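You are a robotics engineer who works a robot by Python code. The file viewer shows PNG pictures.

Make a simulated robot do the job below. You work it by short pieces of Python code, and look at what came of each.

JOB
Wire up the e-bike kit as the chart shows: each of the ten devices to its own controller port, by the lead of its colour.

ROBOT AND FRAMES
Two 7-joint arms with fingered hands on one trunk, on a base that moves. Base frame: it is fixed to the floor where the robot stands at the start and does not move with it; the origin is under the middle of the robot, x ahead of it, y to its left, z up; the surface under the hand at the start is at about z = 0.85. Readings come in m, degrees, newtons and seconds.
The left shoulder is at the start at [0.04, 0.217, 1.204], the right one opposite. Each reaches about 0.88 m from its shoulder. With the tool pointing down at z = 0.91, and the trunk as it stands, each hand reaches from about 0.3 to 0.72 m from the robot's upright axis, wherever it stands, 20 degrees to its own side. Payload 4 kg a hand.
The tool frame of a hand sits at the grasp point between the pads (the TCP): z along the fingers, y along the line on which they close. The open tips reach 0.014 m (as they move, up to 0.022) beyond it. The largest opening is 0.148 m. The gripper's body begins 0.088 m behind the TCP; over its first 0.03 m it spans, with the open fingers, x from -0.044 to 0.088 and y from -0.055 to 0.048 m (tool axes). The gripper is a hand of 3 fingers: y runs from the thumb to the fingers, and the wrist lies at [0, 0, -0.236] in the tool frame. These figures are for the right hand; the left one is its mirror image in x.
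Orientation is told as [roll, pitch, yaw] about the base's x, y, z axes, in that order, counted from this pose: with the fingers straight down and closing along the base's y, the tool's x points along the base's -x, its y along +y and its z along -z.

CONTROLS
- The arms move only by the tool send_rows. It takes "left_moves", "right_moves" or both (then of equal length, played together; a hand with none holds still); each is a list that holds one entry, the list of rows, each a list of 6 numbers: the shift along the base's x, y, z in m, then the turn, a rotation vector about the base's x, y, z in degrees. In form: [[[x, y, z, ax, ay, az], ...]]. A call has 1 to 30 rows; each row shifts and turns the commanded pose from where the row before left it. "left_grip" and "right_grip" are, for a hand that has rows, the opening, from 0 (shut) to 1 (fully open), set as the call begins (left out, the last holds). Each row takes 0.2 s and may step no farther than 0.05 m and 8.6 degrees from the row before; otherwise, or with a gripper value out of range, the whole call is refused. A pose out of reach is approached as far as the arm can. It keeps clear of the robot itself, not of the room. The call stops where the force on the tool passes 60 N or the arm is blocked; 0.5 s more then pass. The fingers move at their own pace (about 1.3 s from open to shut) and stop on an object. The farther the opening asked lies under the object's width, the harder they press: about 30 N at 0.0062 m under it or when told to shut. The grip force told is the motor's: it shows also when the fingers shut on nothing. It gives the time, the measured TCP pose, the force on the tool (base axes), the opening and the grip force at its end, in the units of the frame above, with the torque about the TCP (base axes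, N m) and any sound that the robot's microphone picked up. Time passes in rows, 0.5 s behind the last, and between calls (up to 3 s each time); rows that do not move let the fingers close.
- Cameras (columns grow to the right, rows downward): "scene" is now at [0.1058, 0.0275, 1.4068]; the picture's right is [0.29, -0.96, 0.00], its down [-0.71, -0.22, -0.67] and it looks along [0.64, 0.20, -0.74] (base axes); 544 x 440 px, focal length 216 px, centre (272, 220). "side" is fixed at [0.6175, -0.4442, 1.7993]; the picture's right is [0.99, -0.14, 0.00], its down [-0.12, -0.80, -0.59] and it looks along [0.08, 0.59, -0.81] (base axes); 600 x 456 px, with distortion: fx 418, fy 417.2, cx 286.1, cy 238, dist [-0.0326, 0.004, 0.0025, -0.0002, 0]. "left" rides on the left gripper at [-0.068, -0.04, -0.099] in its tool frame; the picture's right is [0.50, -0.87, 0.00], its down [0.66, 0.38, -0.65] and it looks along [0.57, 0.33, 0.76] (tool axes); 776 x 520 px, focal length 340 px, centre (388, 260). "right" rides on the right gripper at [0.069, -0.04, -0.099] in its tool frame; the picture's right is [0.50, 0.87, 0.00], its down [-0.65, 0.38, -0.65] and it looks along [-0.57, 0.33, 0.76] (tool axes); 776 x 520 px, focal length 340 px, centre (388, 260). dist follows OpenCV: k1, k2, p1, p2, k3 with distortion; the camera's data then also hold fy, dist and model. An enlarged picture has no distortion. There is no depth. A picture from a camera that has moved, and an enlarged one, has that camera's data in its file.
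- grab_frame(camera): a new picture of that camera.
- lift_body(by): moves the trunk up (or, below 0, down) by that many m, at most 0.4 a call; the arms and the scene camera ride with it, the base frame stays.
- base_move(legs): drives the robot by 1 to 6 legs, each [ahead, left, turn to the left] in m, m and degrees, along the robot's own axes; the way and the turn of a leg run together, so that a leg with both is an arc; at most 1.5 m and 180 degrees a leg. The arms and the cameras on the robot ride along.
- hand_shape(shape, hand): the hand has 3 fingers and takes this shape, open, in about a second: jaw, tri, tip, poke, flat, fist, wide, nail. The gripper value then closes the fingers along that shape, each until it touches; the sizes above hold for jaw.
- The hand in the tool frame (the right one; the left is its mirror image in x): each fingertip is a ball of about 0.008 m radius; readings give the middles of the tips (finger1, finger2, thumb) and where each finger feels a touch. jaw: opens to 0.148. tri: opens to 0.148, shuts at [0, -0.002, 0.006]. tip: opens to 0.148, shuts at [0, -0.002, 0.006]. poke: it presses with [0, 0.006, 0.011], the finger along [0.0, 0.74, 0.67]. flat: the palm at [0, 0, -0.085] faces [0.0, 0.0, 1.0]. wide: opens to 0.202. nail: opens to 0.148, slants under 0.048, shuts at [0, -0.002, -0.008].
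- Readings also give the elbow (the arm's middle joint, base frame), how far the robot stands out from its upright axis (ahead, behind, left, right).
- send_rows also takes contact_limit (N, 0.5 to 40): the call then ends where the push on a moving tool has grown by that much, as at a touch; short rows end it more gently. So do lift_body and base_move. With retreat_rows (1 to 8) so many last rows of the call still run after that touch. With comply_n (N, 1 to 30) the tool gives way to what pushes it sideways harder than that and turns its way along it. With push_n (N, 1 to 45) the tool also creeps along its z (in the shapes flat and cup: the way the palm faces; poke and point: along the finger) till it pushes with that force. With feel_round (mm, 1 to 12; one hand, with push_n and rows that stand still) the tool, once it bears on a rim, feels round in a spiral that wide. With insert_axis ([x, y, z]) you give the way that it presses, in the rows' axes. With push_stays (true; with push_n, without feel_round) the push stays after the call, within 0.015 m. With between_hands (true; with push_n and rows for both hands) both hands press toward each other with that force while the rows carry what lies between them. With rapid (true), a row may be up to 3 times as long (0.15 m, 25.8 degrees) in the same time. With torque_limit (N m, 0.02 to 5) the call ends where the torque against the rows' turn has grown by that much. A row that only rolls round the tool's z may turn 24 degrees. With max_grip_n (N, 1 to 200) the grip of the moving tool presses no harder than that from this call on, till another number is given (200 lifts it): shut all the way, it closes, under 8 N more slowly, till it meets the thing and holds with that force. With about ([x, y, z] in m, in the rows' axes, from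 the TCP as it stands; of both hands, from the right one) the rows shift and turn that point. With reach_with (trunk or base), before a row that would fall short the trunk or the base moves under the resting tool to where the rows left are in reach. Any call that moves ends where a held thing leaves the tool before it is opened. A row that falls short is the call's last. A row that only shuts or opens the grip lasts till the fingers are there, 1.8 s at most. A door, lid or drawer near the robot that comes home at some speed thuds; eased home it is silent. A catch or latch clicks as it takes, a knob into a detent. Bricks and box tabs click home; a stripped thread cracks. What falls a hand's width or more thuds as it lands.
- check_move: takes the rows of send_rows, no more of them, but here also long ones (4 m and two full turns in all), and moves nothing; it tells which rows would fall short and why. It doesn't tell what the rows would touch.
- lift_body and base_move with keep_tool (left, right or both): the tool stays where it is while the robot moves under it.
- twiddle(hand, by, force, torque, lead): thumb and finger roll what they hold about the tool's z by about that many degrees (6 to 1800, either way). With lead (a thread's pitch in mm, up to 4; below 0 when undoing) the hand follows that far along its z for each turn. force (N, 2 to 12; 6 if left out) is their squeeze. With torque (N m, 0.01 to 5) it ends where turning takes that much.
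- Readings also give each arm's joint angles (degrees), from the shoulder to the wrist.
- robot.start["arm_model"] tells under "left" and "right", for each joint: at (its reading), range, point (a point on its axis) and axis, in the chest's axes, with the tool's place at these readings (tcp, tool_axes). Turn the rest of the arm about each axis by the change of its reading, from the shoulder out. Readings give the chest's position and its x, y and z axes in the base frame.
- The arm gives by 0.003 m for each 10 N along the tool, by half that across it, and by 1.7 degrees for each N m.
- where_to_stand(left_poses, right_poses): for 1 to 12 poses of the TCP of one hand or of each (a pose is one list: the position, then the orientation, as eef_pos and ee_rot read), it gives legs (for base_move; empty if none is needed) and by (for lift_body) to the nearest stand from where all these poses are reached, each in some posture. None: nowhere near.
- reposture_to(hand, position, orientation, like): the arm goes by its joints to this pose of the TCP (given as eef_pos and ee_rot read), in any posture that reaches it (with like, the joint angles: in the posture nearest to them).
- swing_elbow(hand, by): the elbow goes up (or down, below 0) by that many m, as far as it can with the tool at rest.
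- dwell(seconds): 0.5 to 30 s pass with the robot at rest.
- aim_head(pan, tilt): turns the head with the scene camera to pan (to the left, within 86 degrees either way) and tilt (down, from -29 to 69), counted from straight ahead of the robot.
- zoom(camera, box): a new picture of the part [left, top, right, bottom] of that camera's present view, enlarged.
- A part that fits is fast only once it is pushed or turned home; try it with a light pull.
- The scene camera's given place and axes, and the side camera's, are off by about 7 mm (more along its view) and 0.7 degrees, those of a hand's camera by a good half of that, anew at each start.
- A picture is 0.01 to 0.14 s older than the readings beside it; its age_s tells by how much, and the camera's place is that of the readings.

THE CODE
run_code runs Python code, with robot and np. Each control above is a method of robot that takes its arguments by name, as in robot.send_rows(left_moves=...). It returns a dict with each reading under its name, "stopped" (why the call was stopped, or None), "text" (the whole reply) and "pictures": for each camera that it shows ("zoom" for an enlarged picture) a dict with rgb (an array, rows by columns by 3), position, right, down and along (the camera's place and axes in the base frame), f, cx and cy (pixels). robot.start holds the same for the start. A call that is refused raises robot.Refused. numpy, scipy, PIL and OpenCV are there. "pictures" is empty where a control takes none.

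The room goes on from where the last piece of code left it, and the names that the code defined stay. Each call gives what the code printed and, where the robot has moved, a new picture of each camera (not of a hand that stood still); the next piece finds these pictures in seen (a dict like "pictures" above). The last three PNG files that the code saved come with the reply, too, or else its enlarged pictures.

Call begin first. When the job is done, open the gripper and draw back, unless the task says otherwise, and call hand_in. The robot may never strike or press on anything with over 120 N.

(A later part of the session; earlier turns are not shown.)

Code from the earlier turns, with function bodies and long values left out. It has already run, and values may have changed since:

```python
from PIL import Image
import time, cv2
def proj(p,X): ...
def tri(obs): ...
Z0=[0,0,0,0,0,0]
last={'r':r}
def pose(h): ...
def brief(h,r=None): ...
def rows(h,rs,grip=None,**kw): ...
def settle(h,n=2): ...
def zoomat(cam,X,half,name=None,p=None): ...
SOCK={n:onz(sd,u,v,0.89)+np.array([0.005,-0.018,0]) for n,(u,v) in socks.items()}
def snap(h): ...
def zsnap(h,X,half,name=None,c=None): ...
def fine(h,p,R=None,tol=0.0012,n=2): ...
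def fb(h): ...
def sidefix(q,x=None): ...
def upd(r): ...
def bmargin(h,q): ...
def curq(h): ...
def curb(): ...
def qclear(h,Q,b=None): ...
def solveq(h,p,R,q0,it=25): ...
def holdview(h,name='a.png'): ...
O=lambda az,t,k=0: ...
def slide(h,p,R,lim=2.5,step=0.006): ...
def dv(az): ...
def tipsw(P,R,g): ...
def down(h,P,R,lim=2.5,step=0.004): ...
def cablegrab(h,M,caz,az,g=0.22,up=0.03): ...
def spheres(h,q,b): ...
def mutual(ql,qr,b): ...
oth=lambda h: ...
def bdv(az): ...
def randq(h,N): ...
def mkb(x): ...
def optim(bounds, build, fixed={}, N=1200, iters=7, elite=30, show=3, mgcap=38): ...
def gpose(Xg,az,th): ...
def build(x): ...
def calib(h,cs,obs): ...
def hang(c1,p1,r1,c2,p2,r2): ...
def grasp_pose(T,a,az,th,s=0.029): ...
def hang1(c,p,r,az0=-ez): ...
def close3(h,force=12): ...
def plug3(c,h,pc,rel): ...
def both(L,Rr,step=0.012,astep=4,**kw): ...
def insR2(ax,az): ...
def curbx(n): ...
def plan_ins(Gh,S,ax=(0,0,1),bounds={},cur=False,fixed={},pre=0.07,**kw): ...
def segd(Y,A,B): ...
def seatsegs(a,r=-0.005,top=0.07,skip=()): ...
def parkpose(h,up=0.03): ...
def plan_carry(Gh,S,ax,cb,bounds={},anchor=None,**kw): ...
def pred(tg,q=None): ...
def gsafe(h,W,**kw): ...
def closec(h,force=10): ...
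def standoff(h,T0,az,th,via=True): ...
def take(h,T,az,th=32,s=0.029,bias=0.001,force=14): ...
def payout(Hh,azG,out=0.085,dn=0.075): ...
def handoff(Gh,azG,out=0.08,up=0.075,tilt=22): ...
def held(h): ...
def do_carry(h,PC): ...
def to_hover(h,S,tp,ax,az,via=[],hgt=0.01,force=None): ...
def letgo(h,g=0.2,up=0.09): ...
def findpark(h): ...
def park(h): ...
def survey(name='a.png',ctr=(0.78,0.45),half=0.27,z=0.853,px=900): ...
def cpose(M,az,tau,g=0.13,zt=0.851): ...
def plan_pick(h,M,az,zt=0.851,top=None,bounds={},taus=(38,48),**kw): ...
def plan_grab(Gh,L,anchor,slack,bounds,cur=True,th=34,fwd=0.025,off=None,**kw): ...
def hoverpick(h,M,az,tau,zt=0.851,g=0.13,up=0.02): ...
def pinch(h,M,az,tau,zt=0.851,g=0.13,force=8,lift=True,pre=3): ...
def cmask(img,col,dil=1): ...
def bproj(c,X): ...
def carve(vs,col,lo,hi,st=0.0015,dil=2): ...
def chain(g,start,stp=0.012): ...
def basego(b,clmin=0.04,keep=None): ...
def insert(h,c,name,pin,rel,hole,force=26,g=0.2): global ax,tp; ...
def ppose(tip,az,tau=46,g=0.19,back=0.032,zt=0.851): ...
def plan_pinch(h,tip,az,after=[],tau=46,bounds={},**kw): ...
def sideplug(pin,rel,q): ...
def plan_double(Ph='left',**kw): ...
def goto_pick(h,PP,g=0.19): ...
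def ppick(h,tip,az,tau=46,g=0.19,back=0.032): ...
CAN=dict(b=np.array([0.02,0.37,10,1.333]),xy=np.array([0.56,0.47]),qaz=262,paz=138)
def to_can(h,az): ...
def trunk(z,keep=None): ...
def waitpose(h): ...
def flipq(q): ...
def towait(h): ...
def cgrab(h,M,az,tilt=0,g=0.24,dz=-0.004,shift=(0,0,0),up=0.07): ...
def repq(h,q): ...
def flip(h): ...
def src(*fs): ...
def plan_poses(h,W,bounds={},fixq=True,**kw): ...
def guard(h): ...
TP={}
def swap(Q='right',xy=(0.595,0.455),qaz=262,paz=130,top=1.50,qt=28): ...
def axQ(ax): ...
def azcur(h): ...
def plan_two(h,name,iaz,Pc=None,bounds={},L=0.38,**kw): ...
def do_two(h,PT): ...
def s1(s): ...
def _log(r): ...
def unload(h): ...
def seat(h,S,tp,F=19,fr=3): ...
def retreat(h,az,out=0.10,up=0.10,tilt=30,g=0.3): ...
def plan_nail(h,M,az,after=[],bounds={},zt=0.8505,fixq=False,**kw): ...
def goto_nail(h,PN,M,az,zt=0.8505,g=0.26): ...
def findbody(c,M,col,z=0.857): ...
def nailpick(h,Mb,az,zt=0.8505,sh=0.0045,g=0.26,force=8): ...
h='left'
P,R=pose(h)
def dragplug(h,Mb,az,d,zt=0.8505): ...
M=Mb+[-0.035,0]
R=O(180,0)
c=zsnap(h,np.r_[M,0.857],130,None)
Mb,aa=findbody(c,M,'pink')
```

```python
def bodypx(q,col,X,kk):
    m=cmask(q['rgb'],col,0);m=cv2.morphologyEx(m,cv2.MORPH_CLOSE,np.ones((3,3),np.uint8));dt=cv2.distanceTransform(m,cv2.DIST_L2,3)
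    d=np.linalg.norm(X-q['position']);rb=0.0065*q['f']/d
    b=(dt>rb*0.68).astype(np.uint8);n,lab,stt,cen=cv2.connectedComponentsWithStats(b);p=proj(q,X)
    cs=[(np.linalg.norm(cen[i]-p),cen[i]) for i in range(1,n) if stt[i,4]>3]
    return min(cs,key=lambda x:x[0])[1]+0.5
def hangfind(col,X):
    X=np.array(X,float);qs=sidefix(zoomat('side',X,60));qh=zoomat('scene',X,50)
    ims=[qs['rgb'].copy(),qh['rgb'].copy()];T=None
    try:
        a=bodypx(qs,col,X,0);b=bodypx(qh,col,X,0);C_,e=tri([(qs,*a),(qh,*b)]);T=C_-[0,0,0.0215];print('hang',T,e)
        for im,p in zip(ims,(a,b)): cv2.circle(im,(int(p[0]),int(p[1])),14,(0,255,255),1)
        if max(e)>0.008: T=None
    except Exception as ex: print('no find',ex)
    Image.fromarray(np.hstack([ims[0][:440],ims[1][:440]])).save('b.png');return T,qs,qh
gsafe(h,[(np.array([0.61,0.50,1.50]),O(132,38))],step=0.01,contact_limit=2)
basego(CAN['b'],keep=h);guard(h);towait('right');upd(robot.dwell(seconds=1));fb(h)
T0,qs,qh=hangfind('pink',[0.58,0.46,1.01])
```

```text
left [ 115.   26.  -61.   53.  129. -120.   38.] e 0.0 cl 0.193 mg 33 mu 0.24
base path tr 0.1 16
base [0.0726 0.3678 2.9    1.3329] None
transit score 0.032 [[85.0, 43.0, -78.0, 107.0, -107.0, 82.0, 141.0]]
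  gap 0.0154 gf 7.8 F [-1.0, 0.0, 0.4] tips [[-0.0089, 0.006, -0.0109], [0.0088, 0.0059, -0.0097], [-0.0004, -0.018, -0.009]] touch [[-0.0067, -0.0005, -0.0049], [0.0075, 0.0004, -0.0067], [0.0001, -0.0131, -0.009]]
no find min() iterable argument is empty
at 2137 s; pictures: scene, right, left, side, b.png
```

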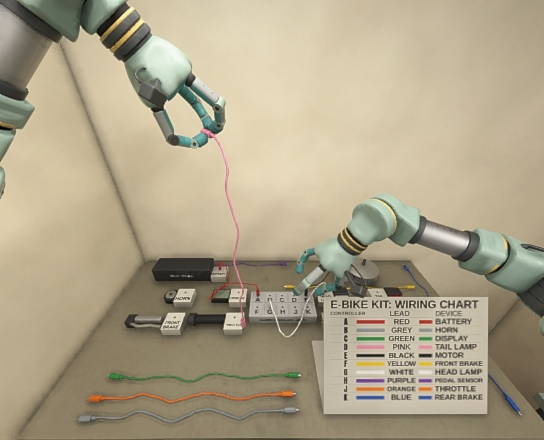

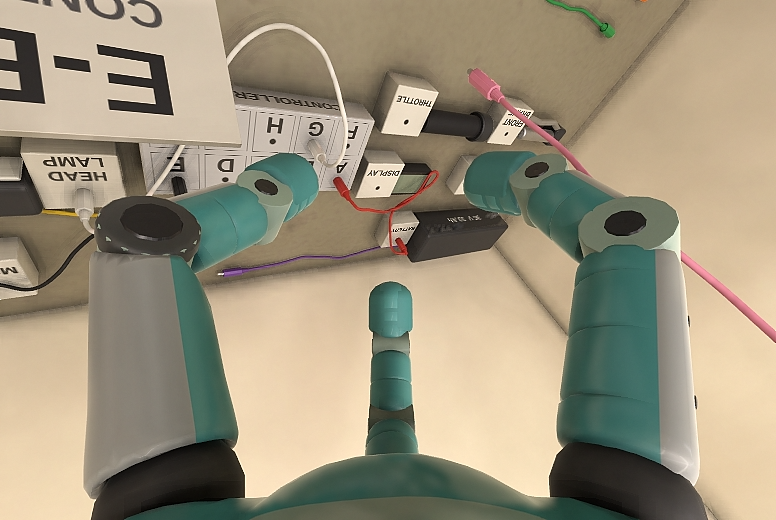

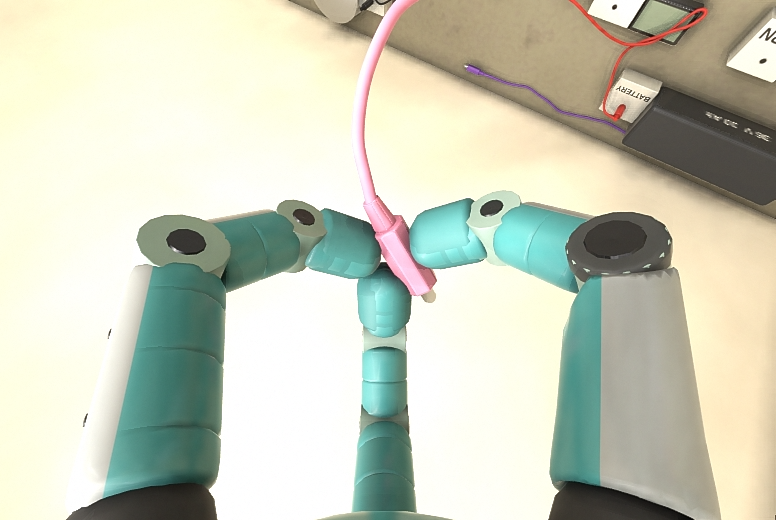

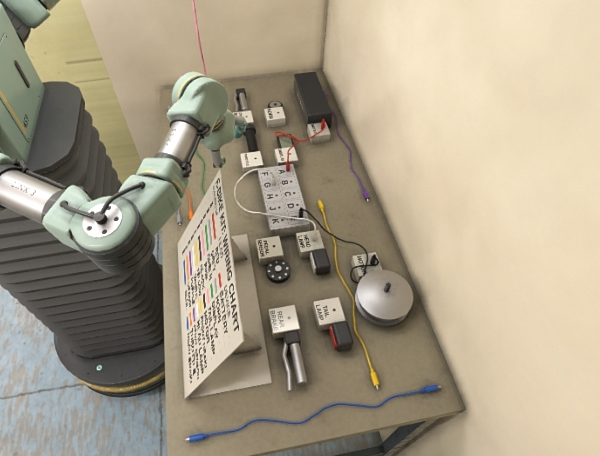

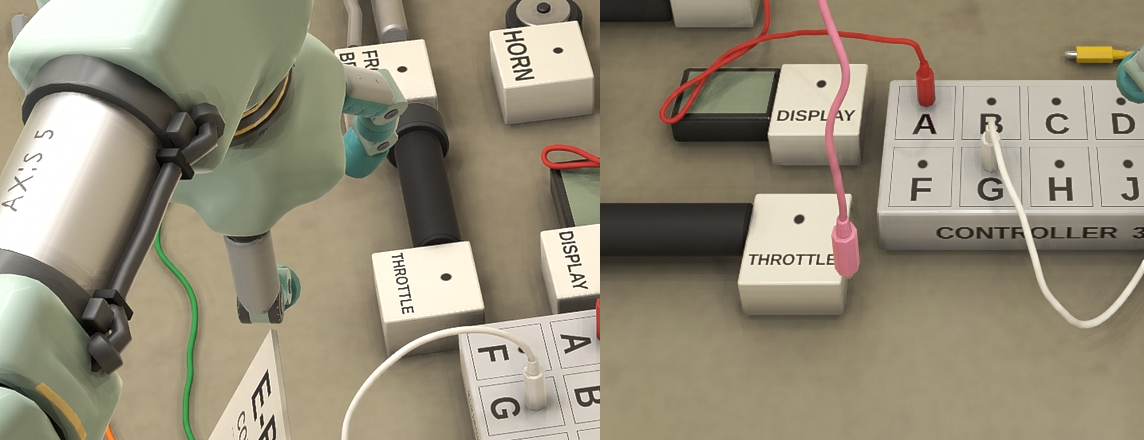

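```python
def hangfind(col,X,cam):
    X=np.array(X,float);qs=sidefix(zoomat('side',X,60)) if cam=='side' else snap(cam);qh=zoomat('scene',X,50)
    ims=[qs['rgb'].copy(),qh['rgb'].copy()];T=None
    try:
        a=bodypx(qs,col,X,0);b=bodypx(qh,col,X,0);C_,e=tri([(qs,*a),(qh,*b)]);T=C_-[0,0,0.0215];print('hang',T,e)
        for im,p in zip(ims,(a,b)): cv2.circle(im,(int(p[0]),int(p[1])),14,(0,255,255),1)
        if max(e)>0.008: T=None
    except Exception as ex: print('no find',ex)
    if T is None: Image.fromarray(np.hstack([ims[0][:440],ims[1][:440]])).save('b.png');raise Exception('not found')
    return T
def bring(Hh,T,Tg):
    P,R=pose(Hh);d=np.array(Tg)-T
    if np.linalg.norm(d)<0.012: return T
    gsafe(Hh,[(P+d,R)],step=0.005);upd(robot.dwell(seconds=1.5));return T+d
T0=hangfind('pink',[0.56,0.46,1.0],'right');T0=bring('left',T0,[0.598,0.468,0.99]);guard('left')
c=standoff('right',T0,262,33,via=False)
```

```text
hang [0.5596 0.4712 0.9934] [0.0024, 0.0024]
left [ 114.   26.  -59.   69.  139. -120.   42.] e 0.0 cl 0.196 mg 25 mu 0.254
right [  72.   25.  -74.   98. -122.   80.  147.] e 0.0 cl 0.024 mg 25 mu 0.216
at 2146 s; pictures: scene, right, left, side, a.png
```

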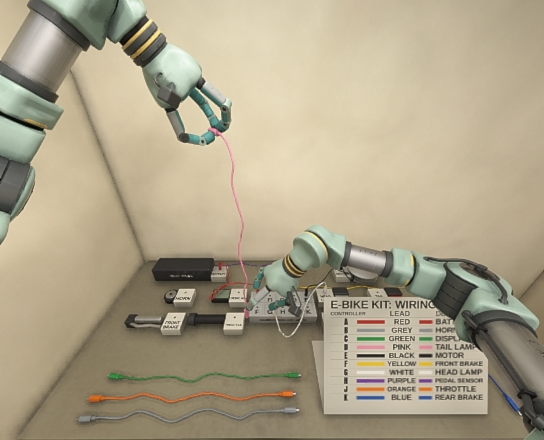

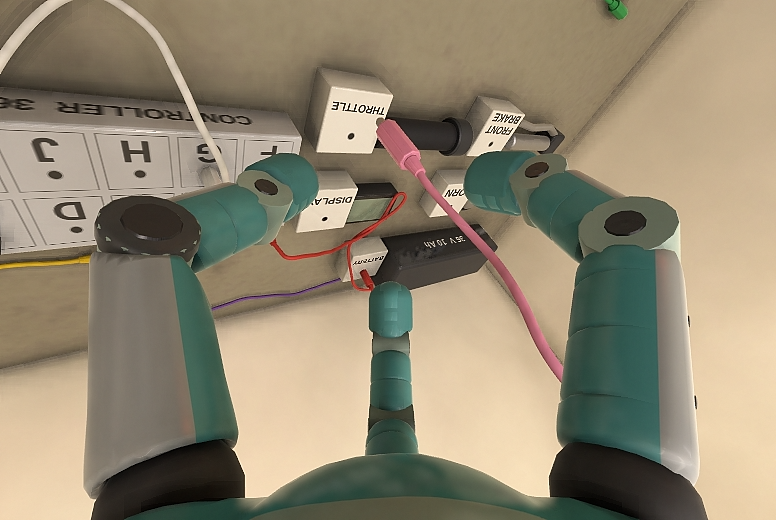

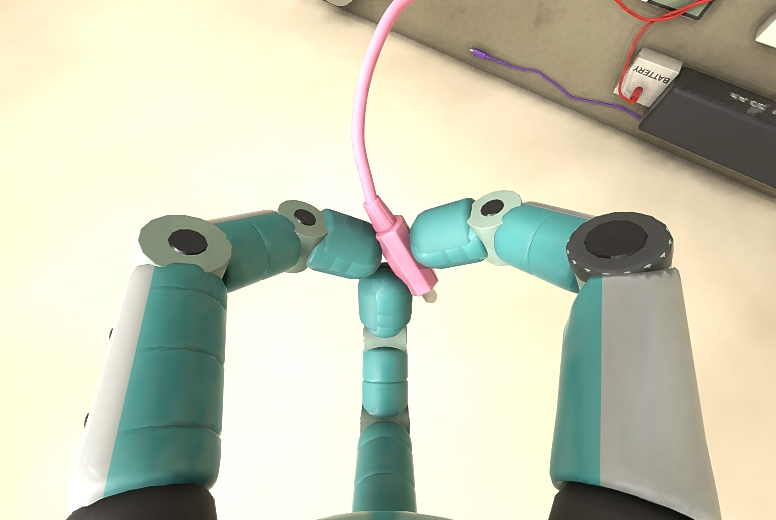

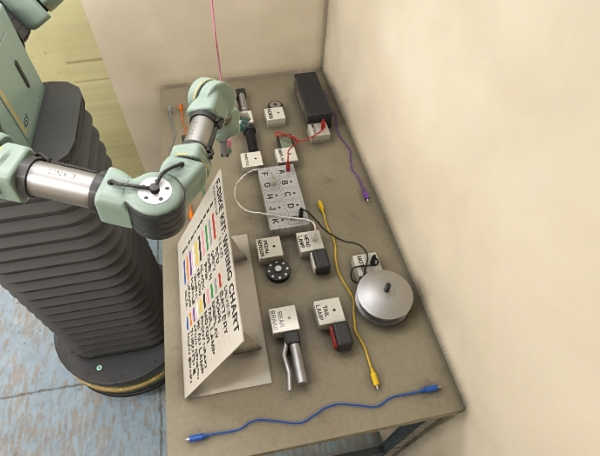

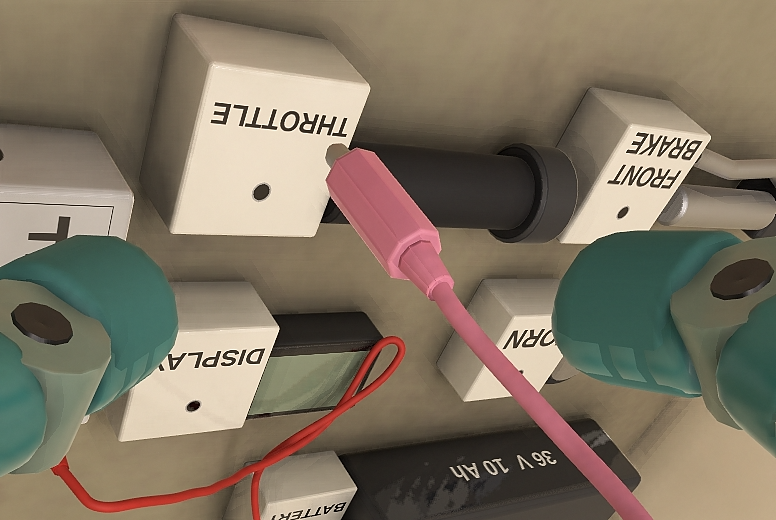

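```python
def swap(Q='right',xy=(0.595,0.455),qaz=262,paz=130,top=1.50,qt=28,dz=0.40):
    Pn=oth(Q);xy=np.array(xy);uq=dv(qaz)[:2];up_=dv(paz)[:2];ey=np.array([0,1. if Pn=='left' else -1])
    RP=O(paz,38);RQ=O(qaz,qt)
    WP=[(np.r_[xy+ey*0.11,1.42],RP),(np.r_[xy+ey*0.16,1.28],RP),(np.r_[xy+ey*0.11,1.16],RP),(np.r_[xy+up_*0.05,top-dz],RP)]
    WQ=[(np.r_[xy-ey*0.03,1.11],RQ),(np.r_[xy-ey*0.09,1.25],RQ),(np.r_[xy-ey*0.07,1.40],RQ),(np.r_[xy+uq*0.02,top],RQ)]
    q={a:curq(a) for a in ['left','right']};ok=True;lo=[1,99,1]
    for wp,wq in zip(WP,WQ):
        for a,w in [(Pn,wp),(Q,wq)]:
            q[a],e=solveq(a,w[0],w[1],q[a]);cl=qclear(a,q[a][None])[0][0];ok&=(e<0.003)&(cl>0.015);lo[0]=min(lo[0],cl);lo[1]=min(lo[1],bmargin(a,q[a][None])[0])
        mu=mutual(q['left'][None],q['right'][None],curb()[None])[0];lo[2]=min(lo[2],mu);ok&=mu>0.03
    print('swap cl,mg,mu',np.round(lo,3))
    if not ok: raise Exception('swap not clear')
    r=both(*((WP,WQ) if Pn=='left' else (WQ,WP)),step=0.012,contact_limit=2)
    fb(Pn);fb(Q);return r
def drop_to_hang(Pn,shift=(0.03,-0.025,-0.035)):
    Q=oth(Pn)
    for g in [0.16,0.24,0.36]: rows(Pn,[Z0]*3,grip=g)
    fb(Pn);P,R=pose(Q);gsafe(Q,[(P+shift,R)],step=0.005,contact_limit=2)
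    if last['r'].get(Pn+'_touch'): raise Exception('still touching')
    upd(robot.hand_shape(shape='jaw',hand=Pn));rows(Pn,[Z0]*5,grip=0.42);upd(robot.dwell(seconds=1.5));guard(Q)
T,a=hang1(c,(336,155),(441,289));print(T-T0)
c=take('right',T,262,33);guard('right')
r=swap()
if not r['stopped']:
    drop_to_hang('left');cR=holdview('right','c.png')
    T0=hangfind('pink',[0.60,0.44,1.02],'left')
```

```text
1view [0.5892 0.4639 0.9869] [-0.0088  0.0059 -0.9999]
[-0.0088 -0.0041 -0.0031]
right [  66.   19.  -74.   92. -128.   77.  147.] e 0.0 cl 0.042 mg 22 mu 0.227
  gap 0.0179 gf 14.5 F [-0.1, 0.0, 0.1] tips [[0.0101, 0.0062, 0.0034], [-0.01, 0.0068, 0.0029], [0.0003, -0.0132, 0.004]] touch [[0.0058, 0.0035, 0.004], [-0.0058, 0.0027, 0.0026], [-0.0002, -0.0083, 0.0053]]
swap cl,mg,mu [ 0.053 20.88   0.168]
  gap 0.0122 gf 7.8 F [0.0, -0.3, 0.0] tips [[-0.0079, 0.0068, -0.0098], [0.0085, 0.0074, -0.0091], [0.0002, -0.0168, -0.0082]] touch [[-0.0045, 0.0016, -0.0066], [0.0048, 0.0009, -0.0055], [0.0008, -0.0118, -0.0066]]
  gap 0.0179 gf 14.4 F [-0.2, 0.6, -0.9] tips [[0.01, 0.0053, 0.0032], [-0.01, 0.0068, 0.0029], [0.0003, -0.0132, 0.004]] touch [[0.0061, 0.002, 0.0034], [-0.0055, 0.0019, 0.0025], [0.0005, -0.0079, 0.0048]]
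  gap 0.052 gf 0.1 F [1.6, -0.2, -0.2] tips [[-0.0309, 0.0167, -0.0056], [0.0297, 0.0169, -0.0057], [0.0003, -0.0344, -0.0069]] touch None
right [125.   9. -88.  48. -90. 115. 112.] e 0.0 cl 0.119 mg 30 mu 0.197
hang [0.5958 0.4418 1.0191] [0.0029, 0.0029]
at 2195 s; pictures: scene, right, left, side, a.png, c.png
```

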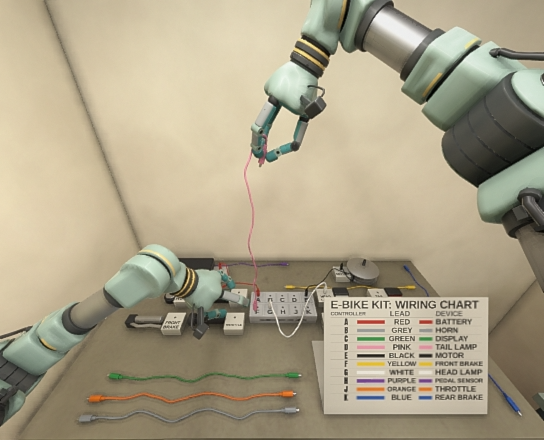

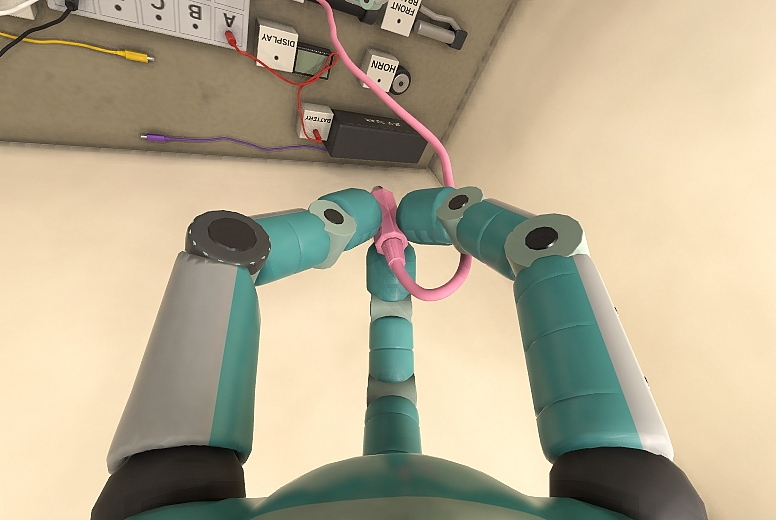

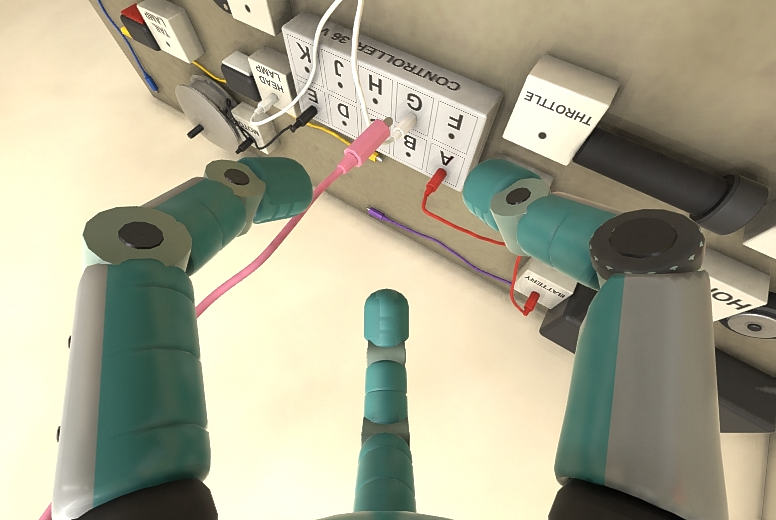

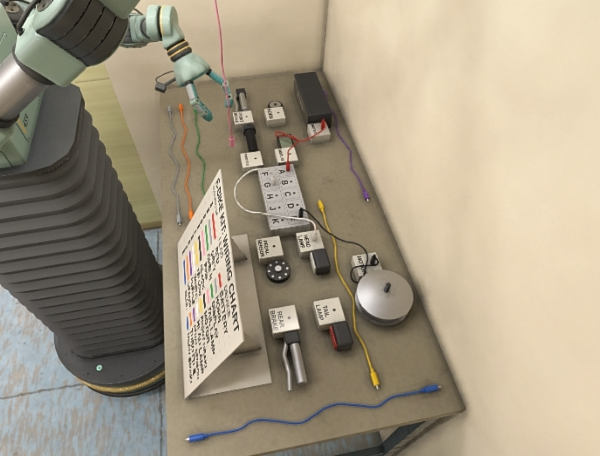

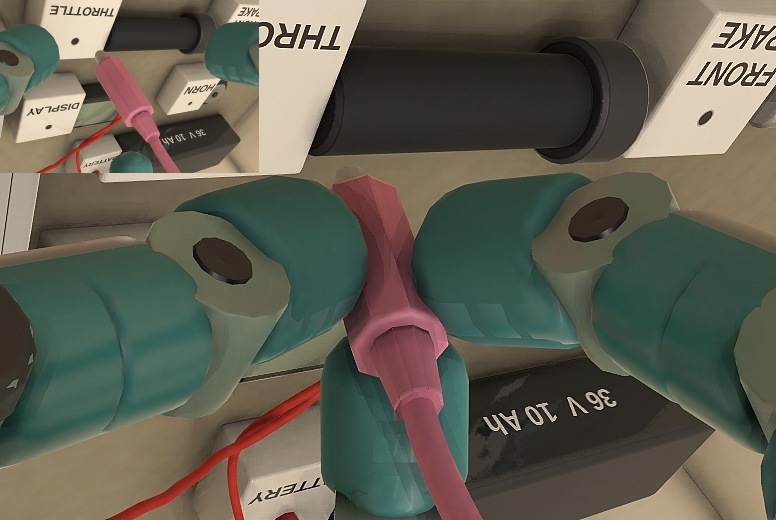

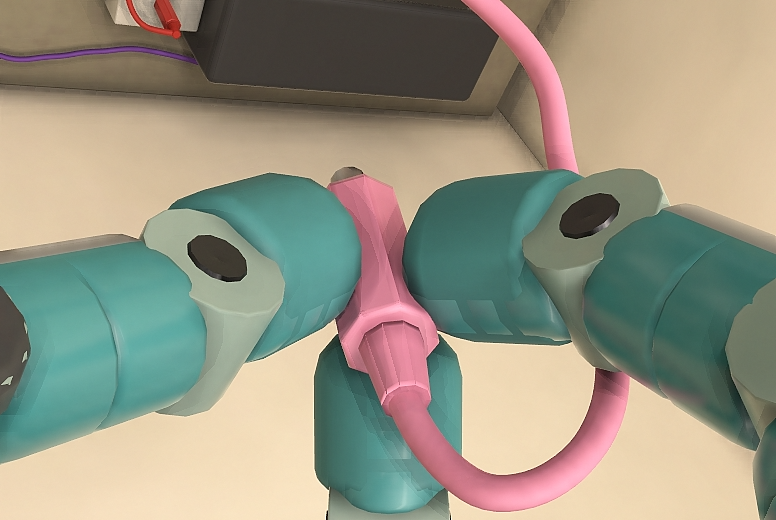

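```python
TP['right']=plug3(cR,'right',(347,180),(407,399))
c=standoff('left',T0,138,33,via=False)
```

```text
tp [ 0.0004 -0.007   0.0353] ax [-0.0047 -0.2011  0.9796] theta 11.6 grip from tip 0.032 [0.  0.8 0.8 0.2]
left [  62.   38.  -59.  124.   93. -102.   62.] e 0.0 cl 0.112 mg 20 mu 0.177
at 2197 s; pictures: scene, left, side, a.png
```

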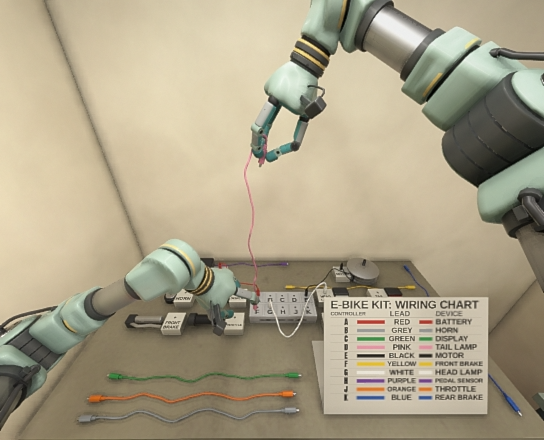

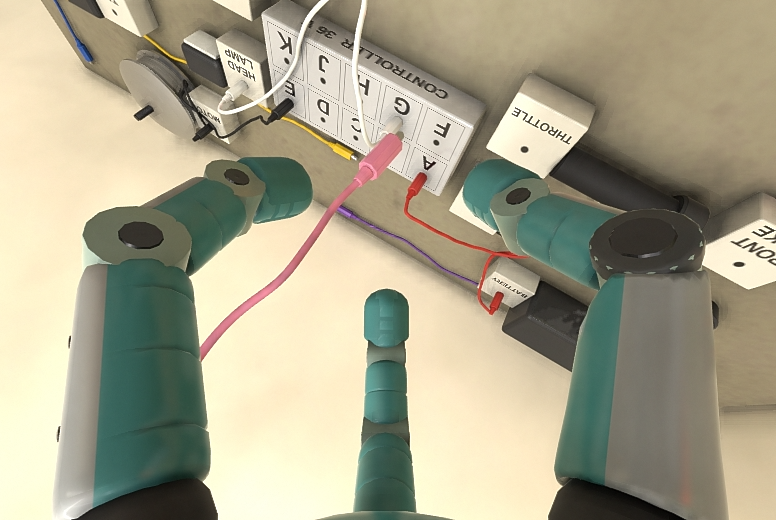

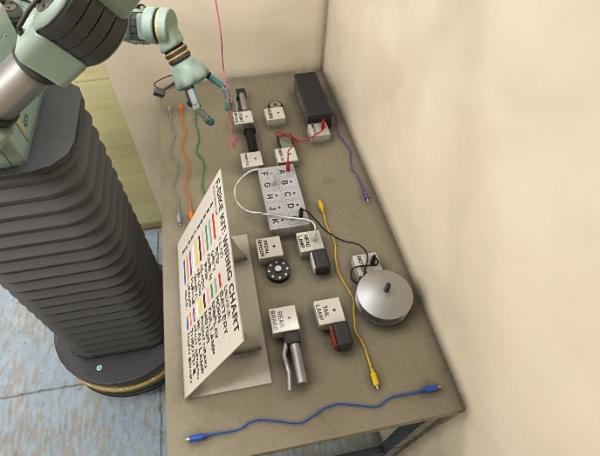

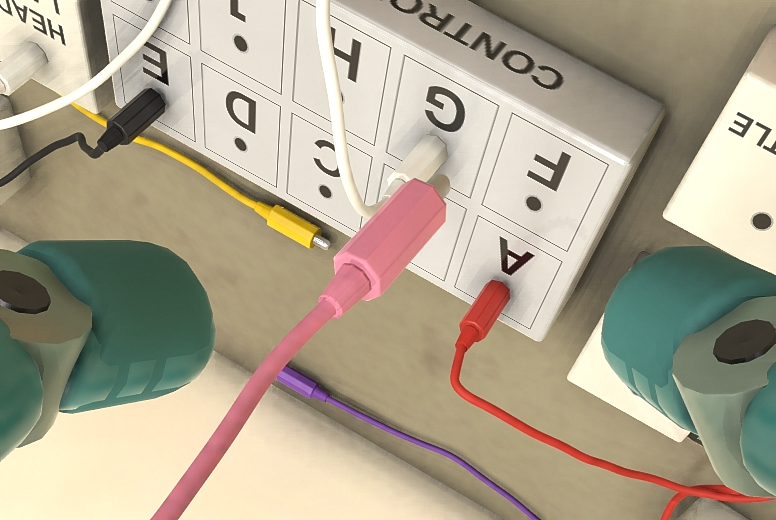

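```python
T,a=hang1(c,(439,185),(330,306));print(T-T0)
c=take('left',T*0.7+T0*0.3,138,33);guard('left');guard('right')
```

```text
1view [0.6    0.4392 1.0113] [ 0.0142  0.0432 -0.999 ]
[ 0.0042 -0.0025 -0.0079]
left [ 57.  31. -61. 114.  82. -95.  54.] e 0.0 cl 0.111 mg 25 mu 0.178
  gap 0.0124 gf 14.1 F [-0.4, -0.1, -0.2] tips [[-0.0117, 0.0044, 0.006], [0.0112, 0.0048, 0.0043], [0.0, -0.0119, 0.0043]] touch [[-0.006, 0.0041, 0.0036], [0.0062, 0.004, 0.0035], [-0.0002, -0.0059, 0.0057]]
at 2211 s; pictures: scene, left, side, a.png
```

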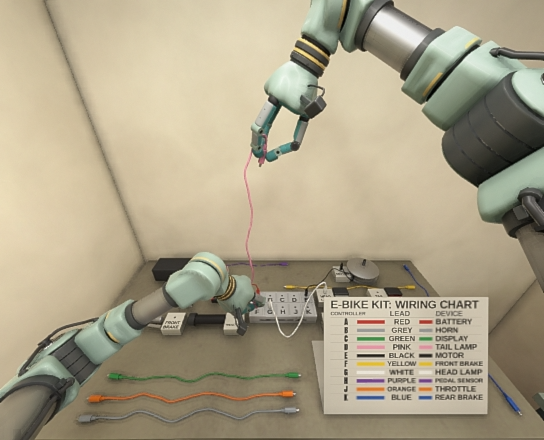

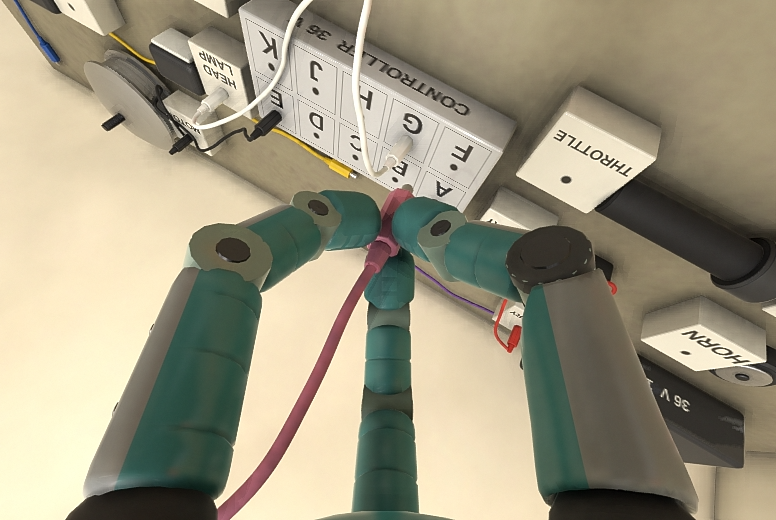

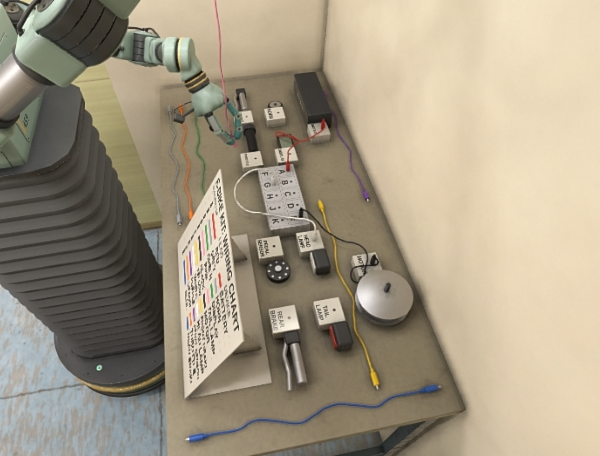

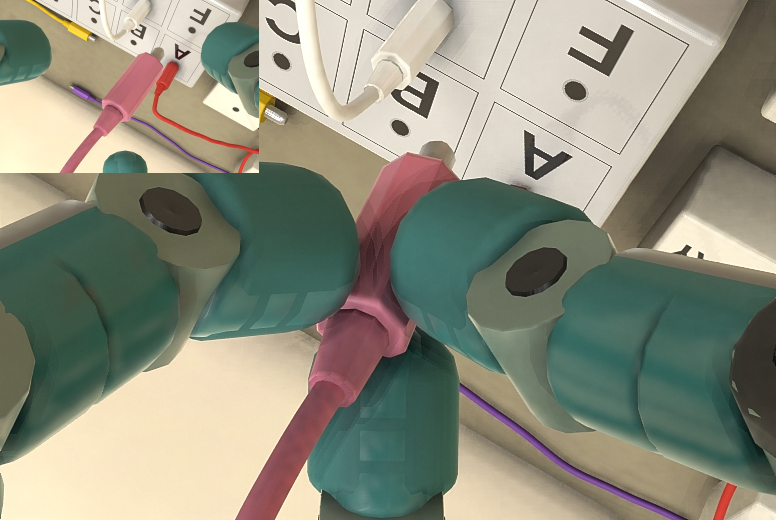

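```python
TP['left']=plug3(c,'left',(437,156),(331,389))
PT=plan_two('left','D',(115,140),Pc=(0.66,0.42,1.09),bounds=dict(ox=(0.66,0.82),oz=(1.18,1.3),bh=(-45,5)))
```

```text
tp [-0.0009 -0.0106  0.0372] ax [ 0.0068 -0.352   0.936 ] theta 20.6 grip from tip 0.0348 [ 0.  -1.6  1.3  0.5]
score 46.3 mg 44 cl 0.081 mu 0.117 err 0.0000 b [ 0.078  0.222 -2.952  1.211] {'bx': 0.0, 'by': 0.22, 'bh': -2.95, 'bz': 1.21, 'iaz': 129.1, 'ox': 0.68, 'oy': 0.17, 'oz': 1.22, 'od': 0.83, 'ot': 47.34}
   left [  69.   21.  -61.   92.   97. -104.   45.] [ 70.  21. -64.  61.  98. -91.  13.]
   right [104.  36. -77.  77. -92.  98. 118.] [100.  26. -77.  67. -82.  88. 112.]
at 2211 s; pictures: none, as the robot has not moved
```

```python
h='left';P,R=pose(h)
for g in [0.12,0.2,0.34]: rows(h,[Z0]*2,grip=g)
gsafe(h,[(P+[0,0,-0.006],R)],step=0.003);upd(robot.dwell(seconds=1.0));close3(h,14);c=holdview(h,'a.png')
```

```text
left [ 54.  30. -59. 113.  81. -97.  53.] e 0.0 cl 0.118 mg 31 mu 0.19
  gap 0.0175 gf 14.2 F [-0.5, -0.7, 0.0] tips [[-0.0121, 0.0052, 0.0035], [0.0108, 0.0056, 0.0039], [-0.0004, -0.0112, 0.0034]] touch [[-0.0072, 0.004, 0.0024], [0.0058, 0.0031, 0.0033], [-0.0004, -0.0063, 0.0059]]
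at 2224 s; pictures: scene, left, side, a.png
```

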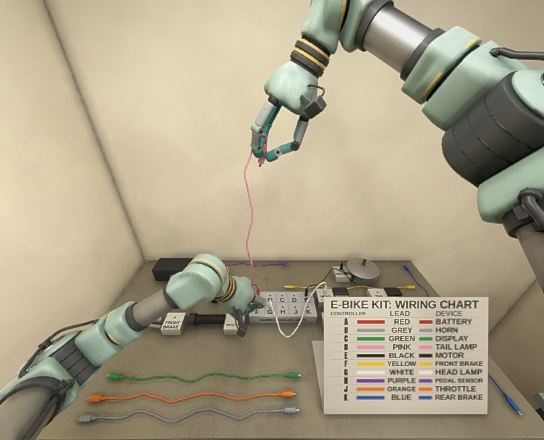

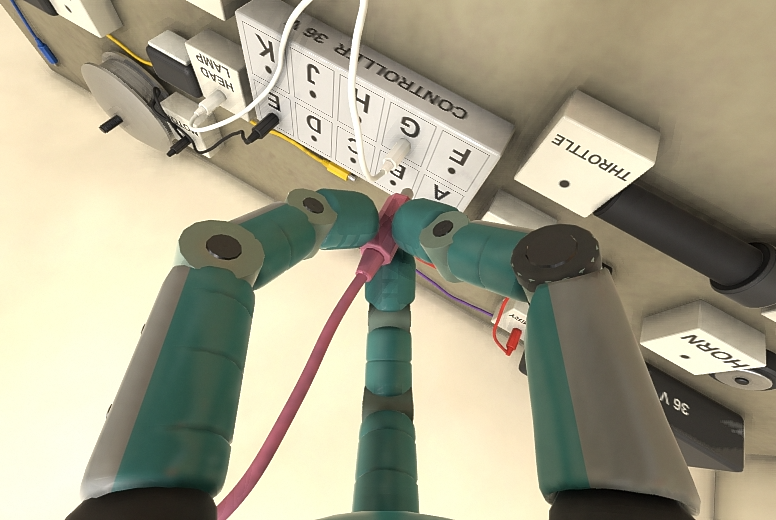

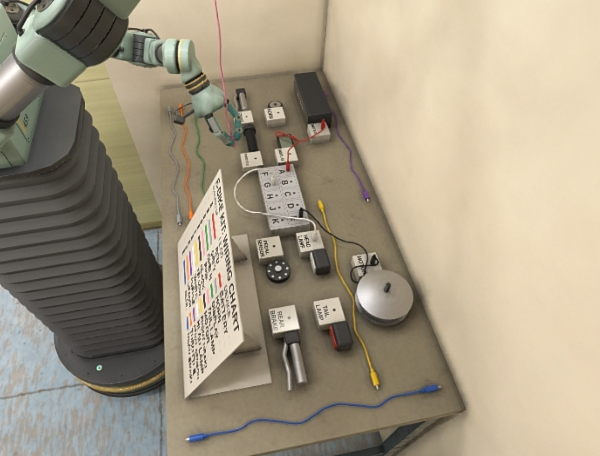

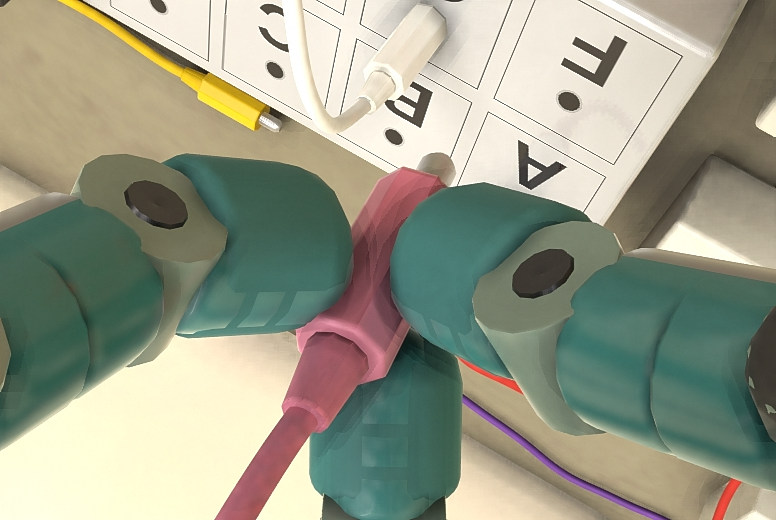

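```python
TP['left']=plug3(c,'left',(438,168),(305,415))
def hov(h,name,az,force=20,hi=0.16):
    S=np.array(SOCK[name]);Ri=insR2(TP[h][1],az);return to_hover(h,S,*TP[h],az,via=[(S+[0,0,hi]-(Ri@TP[h][0])*[1,1,0],Ri)],force=force)
PT=plan_two('left','D',(115,140),Pc=(0.66,0.42,1.09),bounds=dict(ox=(0.66,0.82),oz=(1.18,1.3),bh=(-45,5)))
do_two('left',PT);c=hov('left','D',PT['x']['iaz']);fb('right')
```

```text
tp [-0.0019 -0.0112  0.0316] ax [ 0.0084 -0.4217  0.9067] theta 24.9 grip from tip 0.03 [ 0.  -2.2  1.6  0.8]
score 46.4 mg 43 cl 0.068 mu 0.091 err 0.0000 b [ 0.058  0.269 -6.711  1.223] {'bx': 0.02, 'by': 0.27, 'bh': -6.71, 'bz': 1.22, 'iaz': 138.02, 'ox': 0.67, 'oy': 0.2, 'oz': 1.26, 'od': 0.03, 'ot': 60.0}
   left [  69.   20.  -62.   93.   95. -105.   51.] [ 68.  21. -64.  63.  88. -84.  25.]
   right [102.  36. -72.  80. -90.  94. 123.] [ 96.  23. -71.  61. -75.  84. 107.]
base path tr 0.1 43
base [ 0.0531  0.2684 -6.7     1.3287] None
trunk [0.0615, 0.2703, 1.2254] None
[  76.2   43.5  -52.7   99.8  115.4 -115.6   52.6] [ 93.9  23.4 -65.   63.9 -80.5  85.7 109. ] [array([0.1328]), array([0.1343])]
left [ 70.  22. -63.  64.  91. -87.  26.] e 0.0 cl 0.069 mg 45 mu 0.09
left t 2261.9 pos [0.7605, 0.3151, 0.9351] rot [25.2, -0.7, -132.1] F [0.3, -0.2, 0.5] gap 0.0171 gf 19.9 stop None
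  gap 0.0171 gf 19.9 F [0.3, -0.2, 0.5] tips [[-0.0105, 0.0065, 0.0037], [0.0105, 0.0047, 0.0026], [0.0001, -0.01, 0.0031]] touch [[-0.0075, 0.005, 0.003], [0.0062, 0.0041, 0.0032], [0.0001, -0.0049, 0.0052]]
hole [432.5474 184.042 ] pin [399.2381 250.1851] rel [267.7086 494.4542]
  gap 0.0179 gf 13.7 F [0.1, 0.8, 0.6] tips [[0.01, 0.0053, 0.0032], [-0.01, 0.0068, 0.0029], [0.0003, -0.0132, 0.004]] touch [[0.005, 0.0023, 0.0031], [-0.0045, 0.0019, 0.0028], [0.0005, -0.0083, 0.0052]]
at 2262 s; pictures: scene, right, left, side, a.png
```

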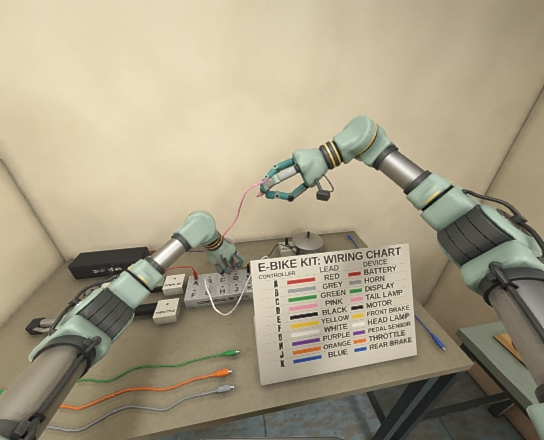

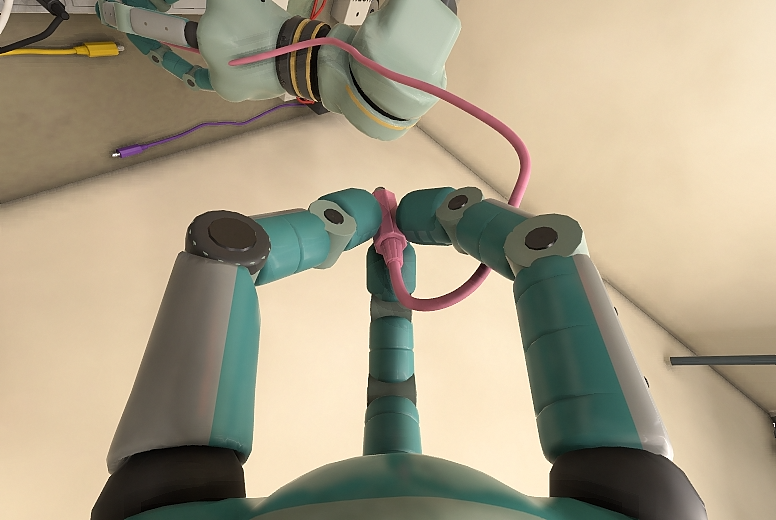

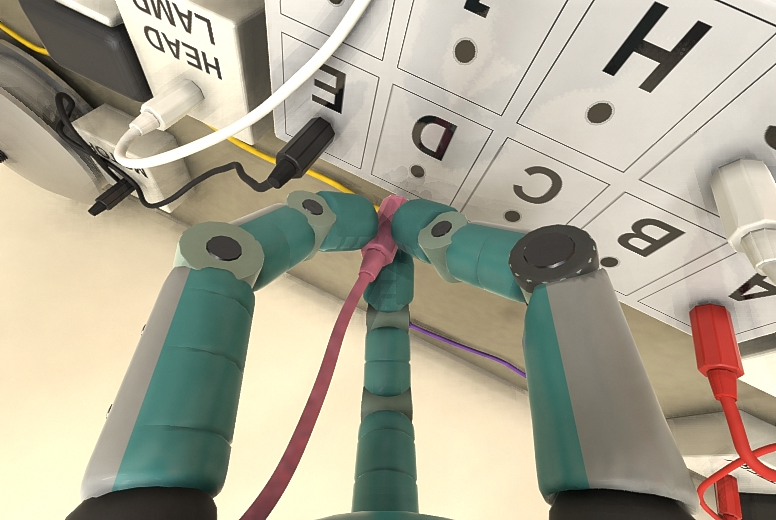

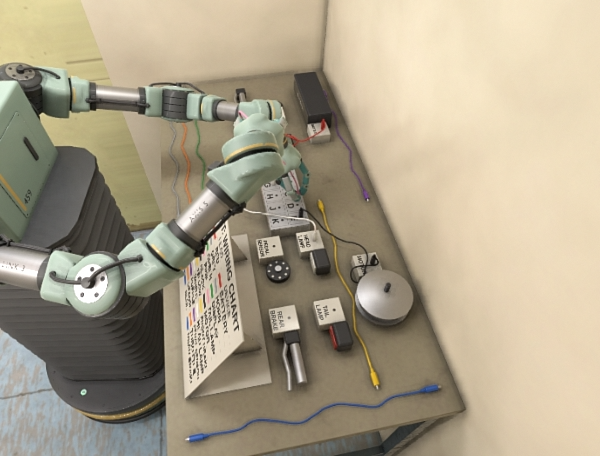

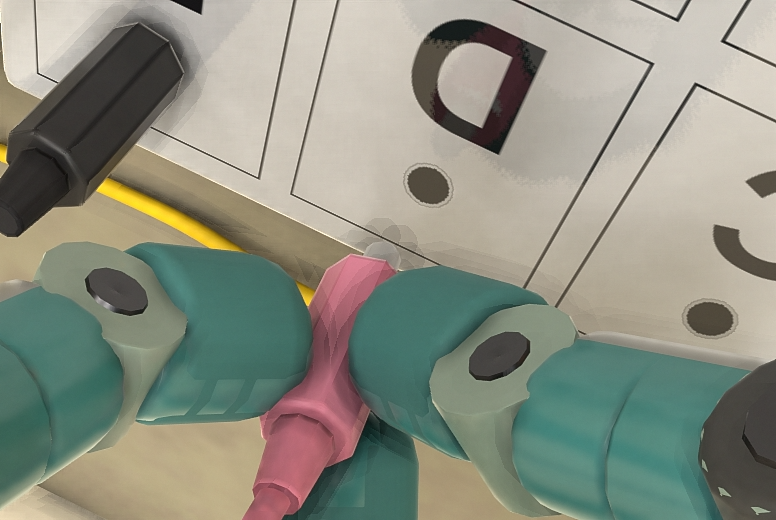

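```python
ok=insert('left',c,'D',(383,258),(275,499),(429,186));fb('right')
if ok:
    retreat('left',135,0.13,0.13)
    PC=plan_carry('right',np.array(SOCK['tail']),TP['right'][1],((0.70,0.82),(0.05,0.16),(1.10,1.2)),dict(bh=(0,60),by=(-0.02,0.35)))
```

```text
tp [-0.0013 -0.0081  0.0329] ax [ 0.0076 -0.341   0.94  ] theta 19.9 grip from tip 0.0306 [ 0.  -1.6  1.4  0.5]
hole px [429 186] vs map [ 0.0006 -0.0004  0.    ] tip-hole [ 0.0039 -0.0012  0.011 ] tilt [ 3.7  3.7 -0. ]
stop stopped in row 13 (left hand): the force on the tool changed by as muc tip rel [-0.0023 -0.0007 -0.0045] F [0.28, 0.27, -1.23]
  gap 0.0169 gf 26.5 F [-0.4, 0.5, -1.3] tips [[-0.0105, 0.0065, 0.0037], [0.0105, 0.0047, 0.0026], [0.0001, -0.01, 0.0031]] touch [[-0.0069, 0.0044, 0.0031], [0.005, 0.004, 0.003], [-0.0002, -0.0058, 0.0047]]
   HEARD snap
push 19 tip rel [-0.0008 -0.0004 -0.0127] [-4.0, 2.8, 17.3]
  gap 0.0175 gf 26.0 F [-0.9, -0.4, 2.3] tips [[-0.0109, 0.0051, 0.0034], [0.0099, 0.0051, 0.0027], [0.0001, -0.0094, 0.0026]] touch [[-0.0066, 0.0044, 0.003], [0.006, 0.0037, 0.003], [-0.0005, -0.0039, 0.0041]]
left t 2279.4 pos [0.7582, 0.314, 1.0015] rot [19.8, -0.2, -132.1] F [0.1, -0.2, -0.1] gap 0.0295 gf 0.0 stop None
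D SEATED
  gap 0.0179 gf 14.2 F [0.5, 0.4, 0.0] tips [[0.01, 0.0053, 0.0032], [-0.01, 0.0068, 0.0029], [0.0003, -0.0132, 0.004]] touch [[0.0048, 0.0021, 0.0023], [-0.0046, 0.0022, 0.0022], [0.0001, -0.0081, 0.0047]]
left [  87.   46.  -64.   97.  116. -102.   43.] e 0.0 cl 0.064 mg 47 mu 0.097
left t 2287.4 pos [0.6663, 0.4064, 1.1331] rot [30.1, -0.4, -135.3] F [0.0, -0.3, 0.6] gap 0.0445 gf 0.1 stop None
score 46.4 mg 39 cl 0.058 mu 1.000 err 0.0000 b [ 0.055  0.252 44.697  1.307] {'bx': 0.02, 'by': 0.25, 'bh': 44.7, 'bz': 1.31, 'cx': 0.7, 'cy': 0.11, 'cz': 1.13, 'ct': 33.62, 'd1': -8.64, 'd2': -0.98}
   right [104.  17. -84.  51. -91. 100. 102.] [ 60.  83. -97.  54. -74.  64.  94.]
az0 262.1259388140218 az 252.50594433633267
at 2287 s; pictures: scene, left, side
```

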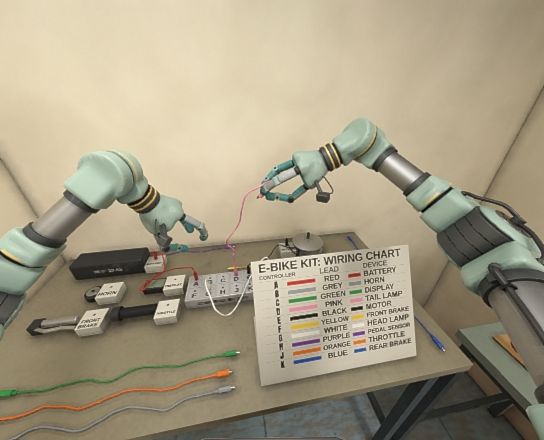

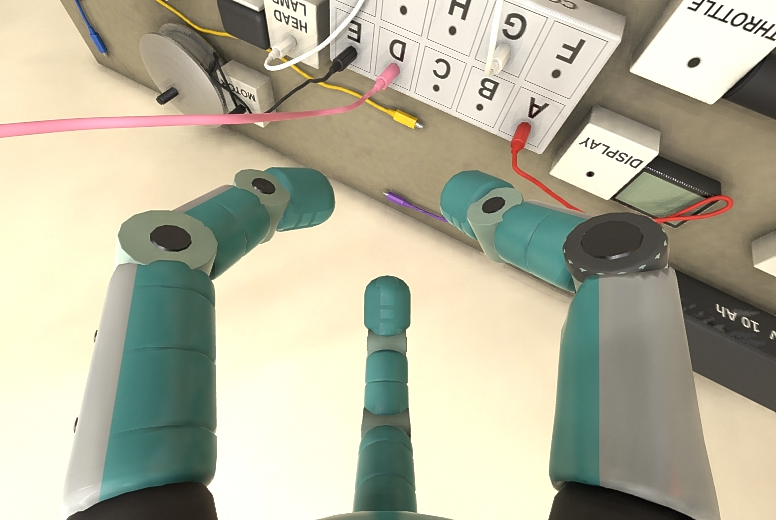

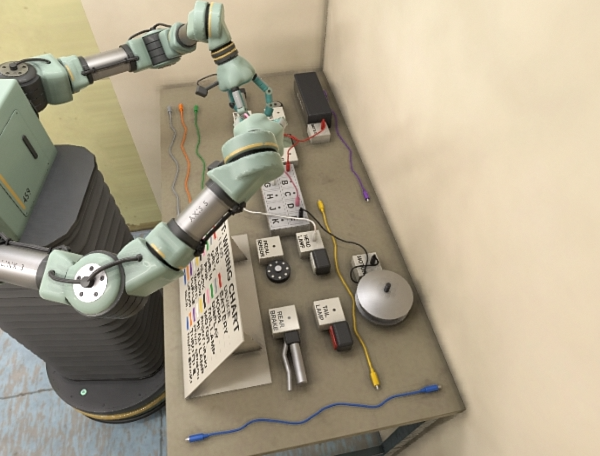

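```python
def second(h,name,cb,bounds,hi=0.14):
    global PC
    o=oth(h);P,R=pose(o);s=1 if o=='left' else -1
    gsafe(o,[(P+[-0.04,0.08*s,0.04],R)],step=0.02);trunk(1.333,h);park(o)
    PC=plan_carry(h,np.array(SOCK[name]),TP[h][1],cb,bounds);do_carry(h,PC);guard(h)
    return hov(h,name,PC['az'],hi=hi)
c=second('right','tail',((0.72,0.82),(0.05,0.16),(1.10,1.2)),dict(bh=(10,50),by=(0.1,0.35)))
```

```text
left [  88.   57.  -58.  101.  128. -110.   41.] e 0.0 cl 0.175 mg 36 mu 0.192
trunk [0.0631, 0.2699, 1.3247] None
transit score 0.042 [[128.0, 49.0, -75.0, 113.0, 132.0, -106.0, 52.0], [148.0, 30.0, -125.0, 113.0, 142.0, -76.0, 50.0]]
score 46.2 mg 39 cl 0.061 mu 1.000 err 0.0000 b [ 0.067  0.319 43.409  1.314] {'bx': 0.01, 'by': 0.32, 'bh': 43.41, 'bz': 1.31, 'cx': 0.72, 'cy': 0.13, 'cz': 1.15, 'ct': 29.18, 'd1': -18.0, 'd2': -7.23}
   right [ 96.  17. -87.  57. -96.  89. 113.] [ 55.  85. -99.  51. -65.  59. 101.]
az0 262.1259388140218 az 236.89271157775406
right [ 92.  18. -89.  53. -96.  82. 118.] e 0.0 cl 0.083 mg 40 mu 0.166
base path tr 0.098 40
base [ 0.069   0.3214 43.3     1.3251] None
[ 88.1 107.4 -83.7 103.2 -98.7  80.1 130.2] [ 84. 107. -80. 102. -98.  81. 130.] [0.0835]
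right [ 46.  88. -85.  54. -71.  62. 103.] e 0.0 cl 0.069 mg 40 mu 0.46
right t 2329.0 pos [0.7968, -0.0229, 0.9302] rot [11.3, 0.3, -33.3] F [-0.6, -0.3, 0.0] gap 0.0167 gf 20.0 stop None
  gap 0.0167 gf 20.0 F [-0.6, -0.3, 0.0] tips [[0.0085, 0.0048, 0.0031], [-0.008, 0.0062, 0.0031], [0.0003, -0.0132, 0.004]] touch [[0.0045, 0.0016, 0.0028], [-0.0055, 0.0021, 0.0028], [-0.0003, -0.0081, 0.0038]]
hole [372.5413 194.6056] pin [388.8 245.7] rel [448.3879 463.1959]
at 2329 s; pictures: scene, right, left, side, a.png
```

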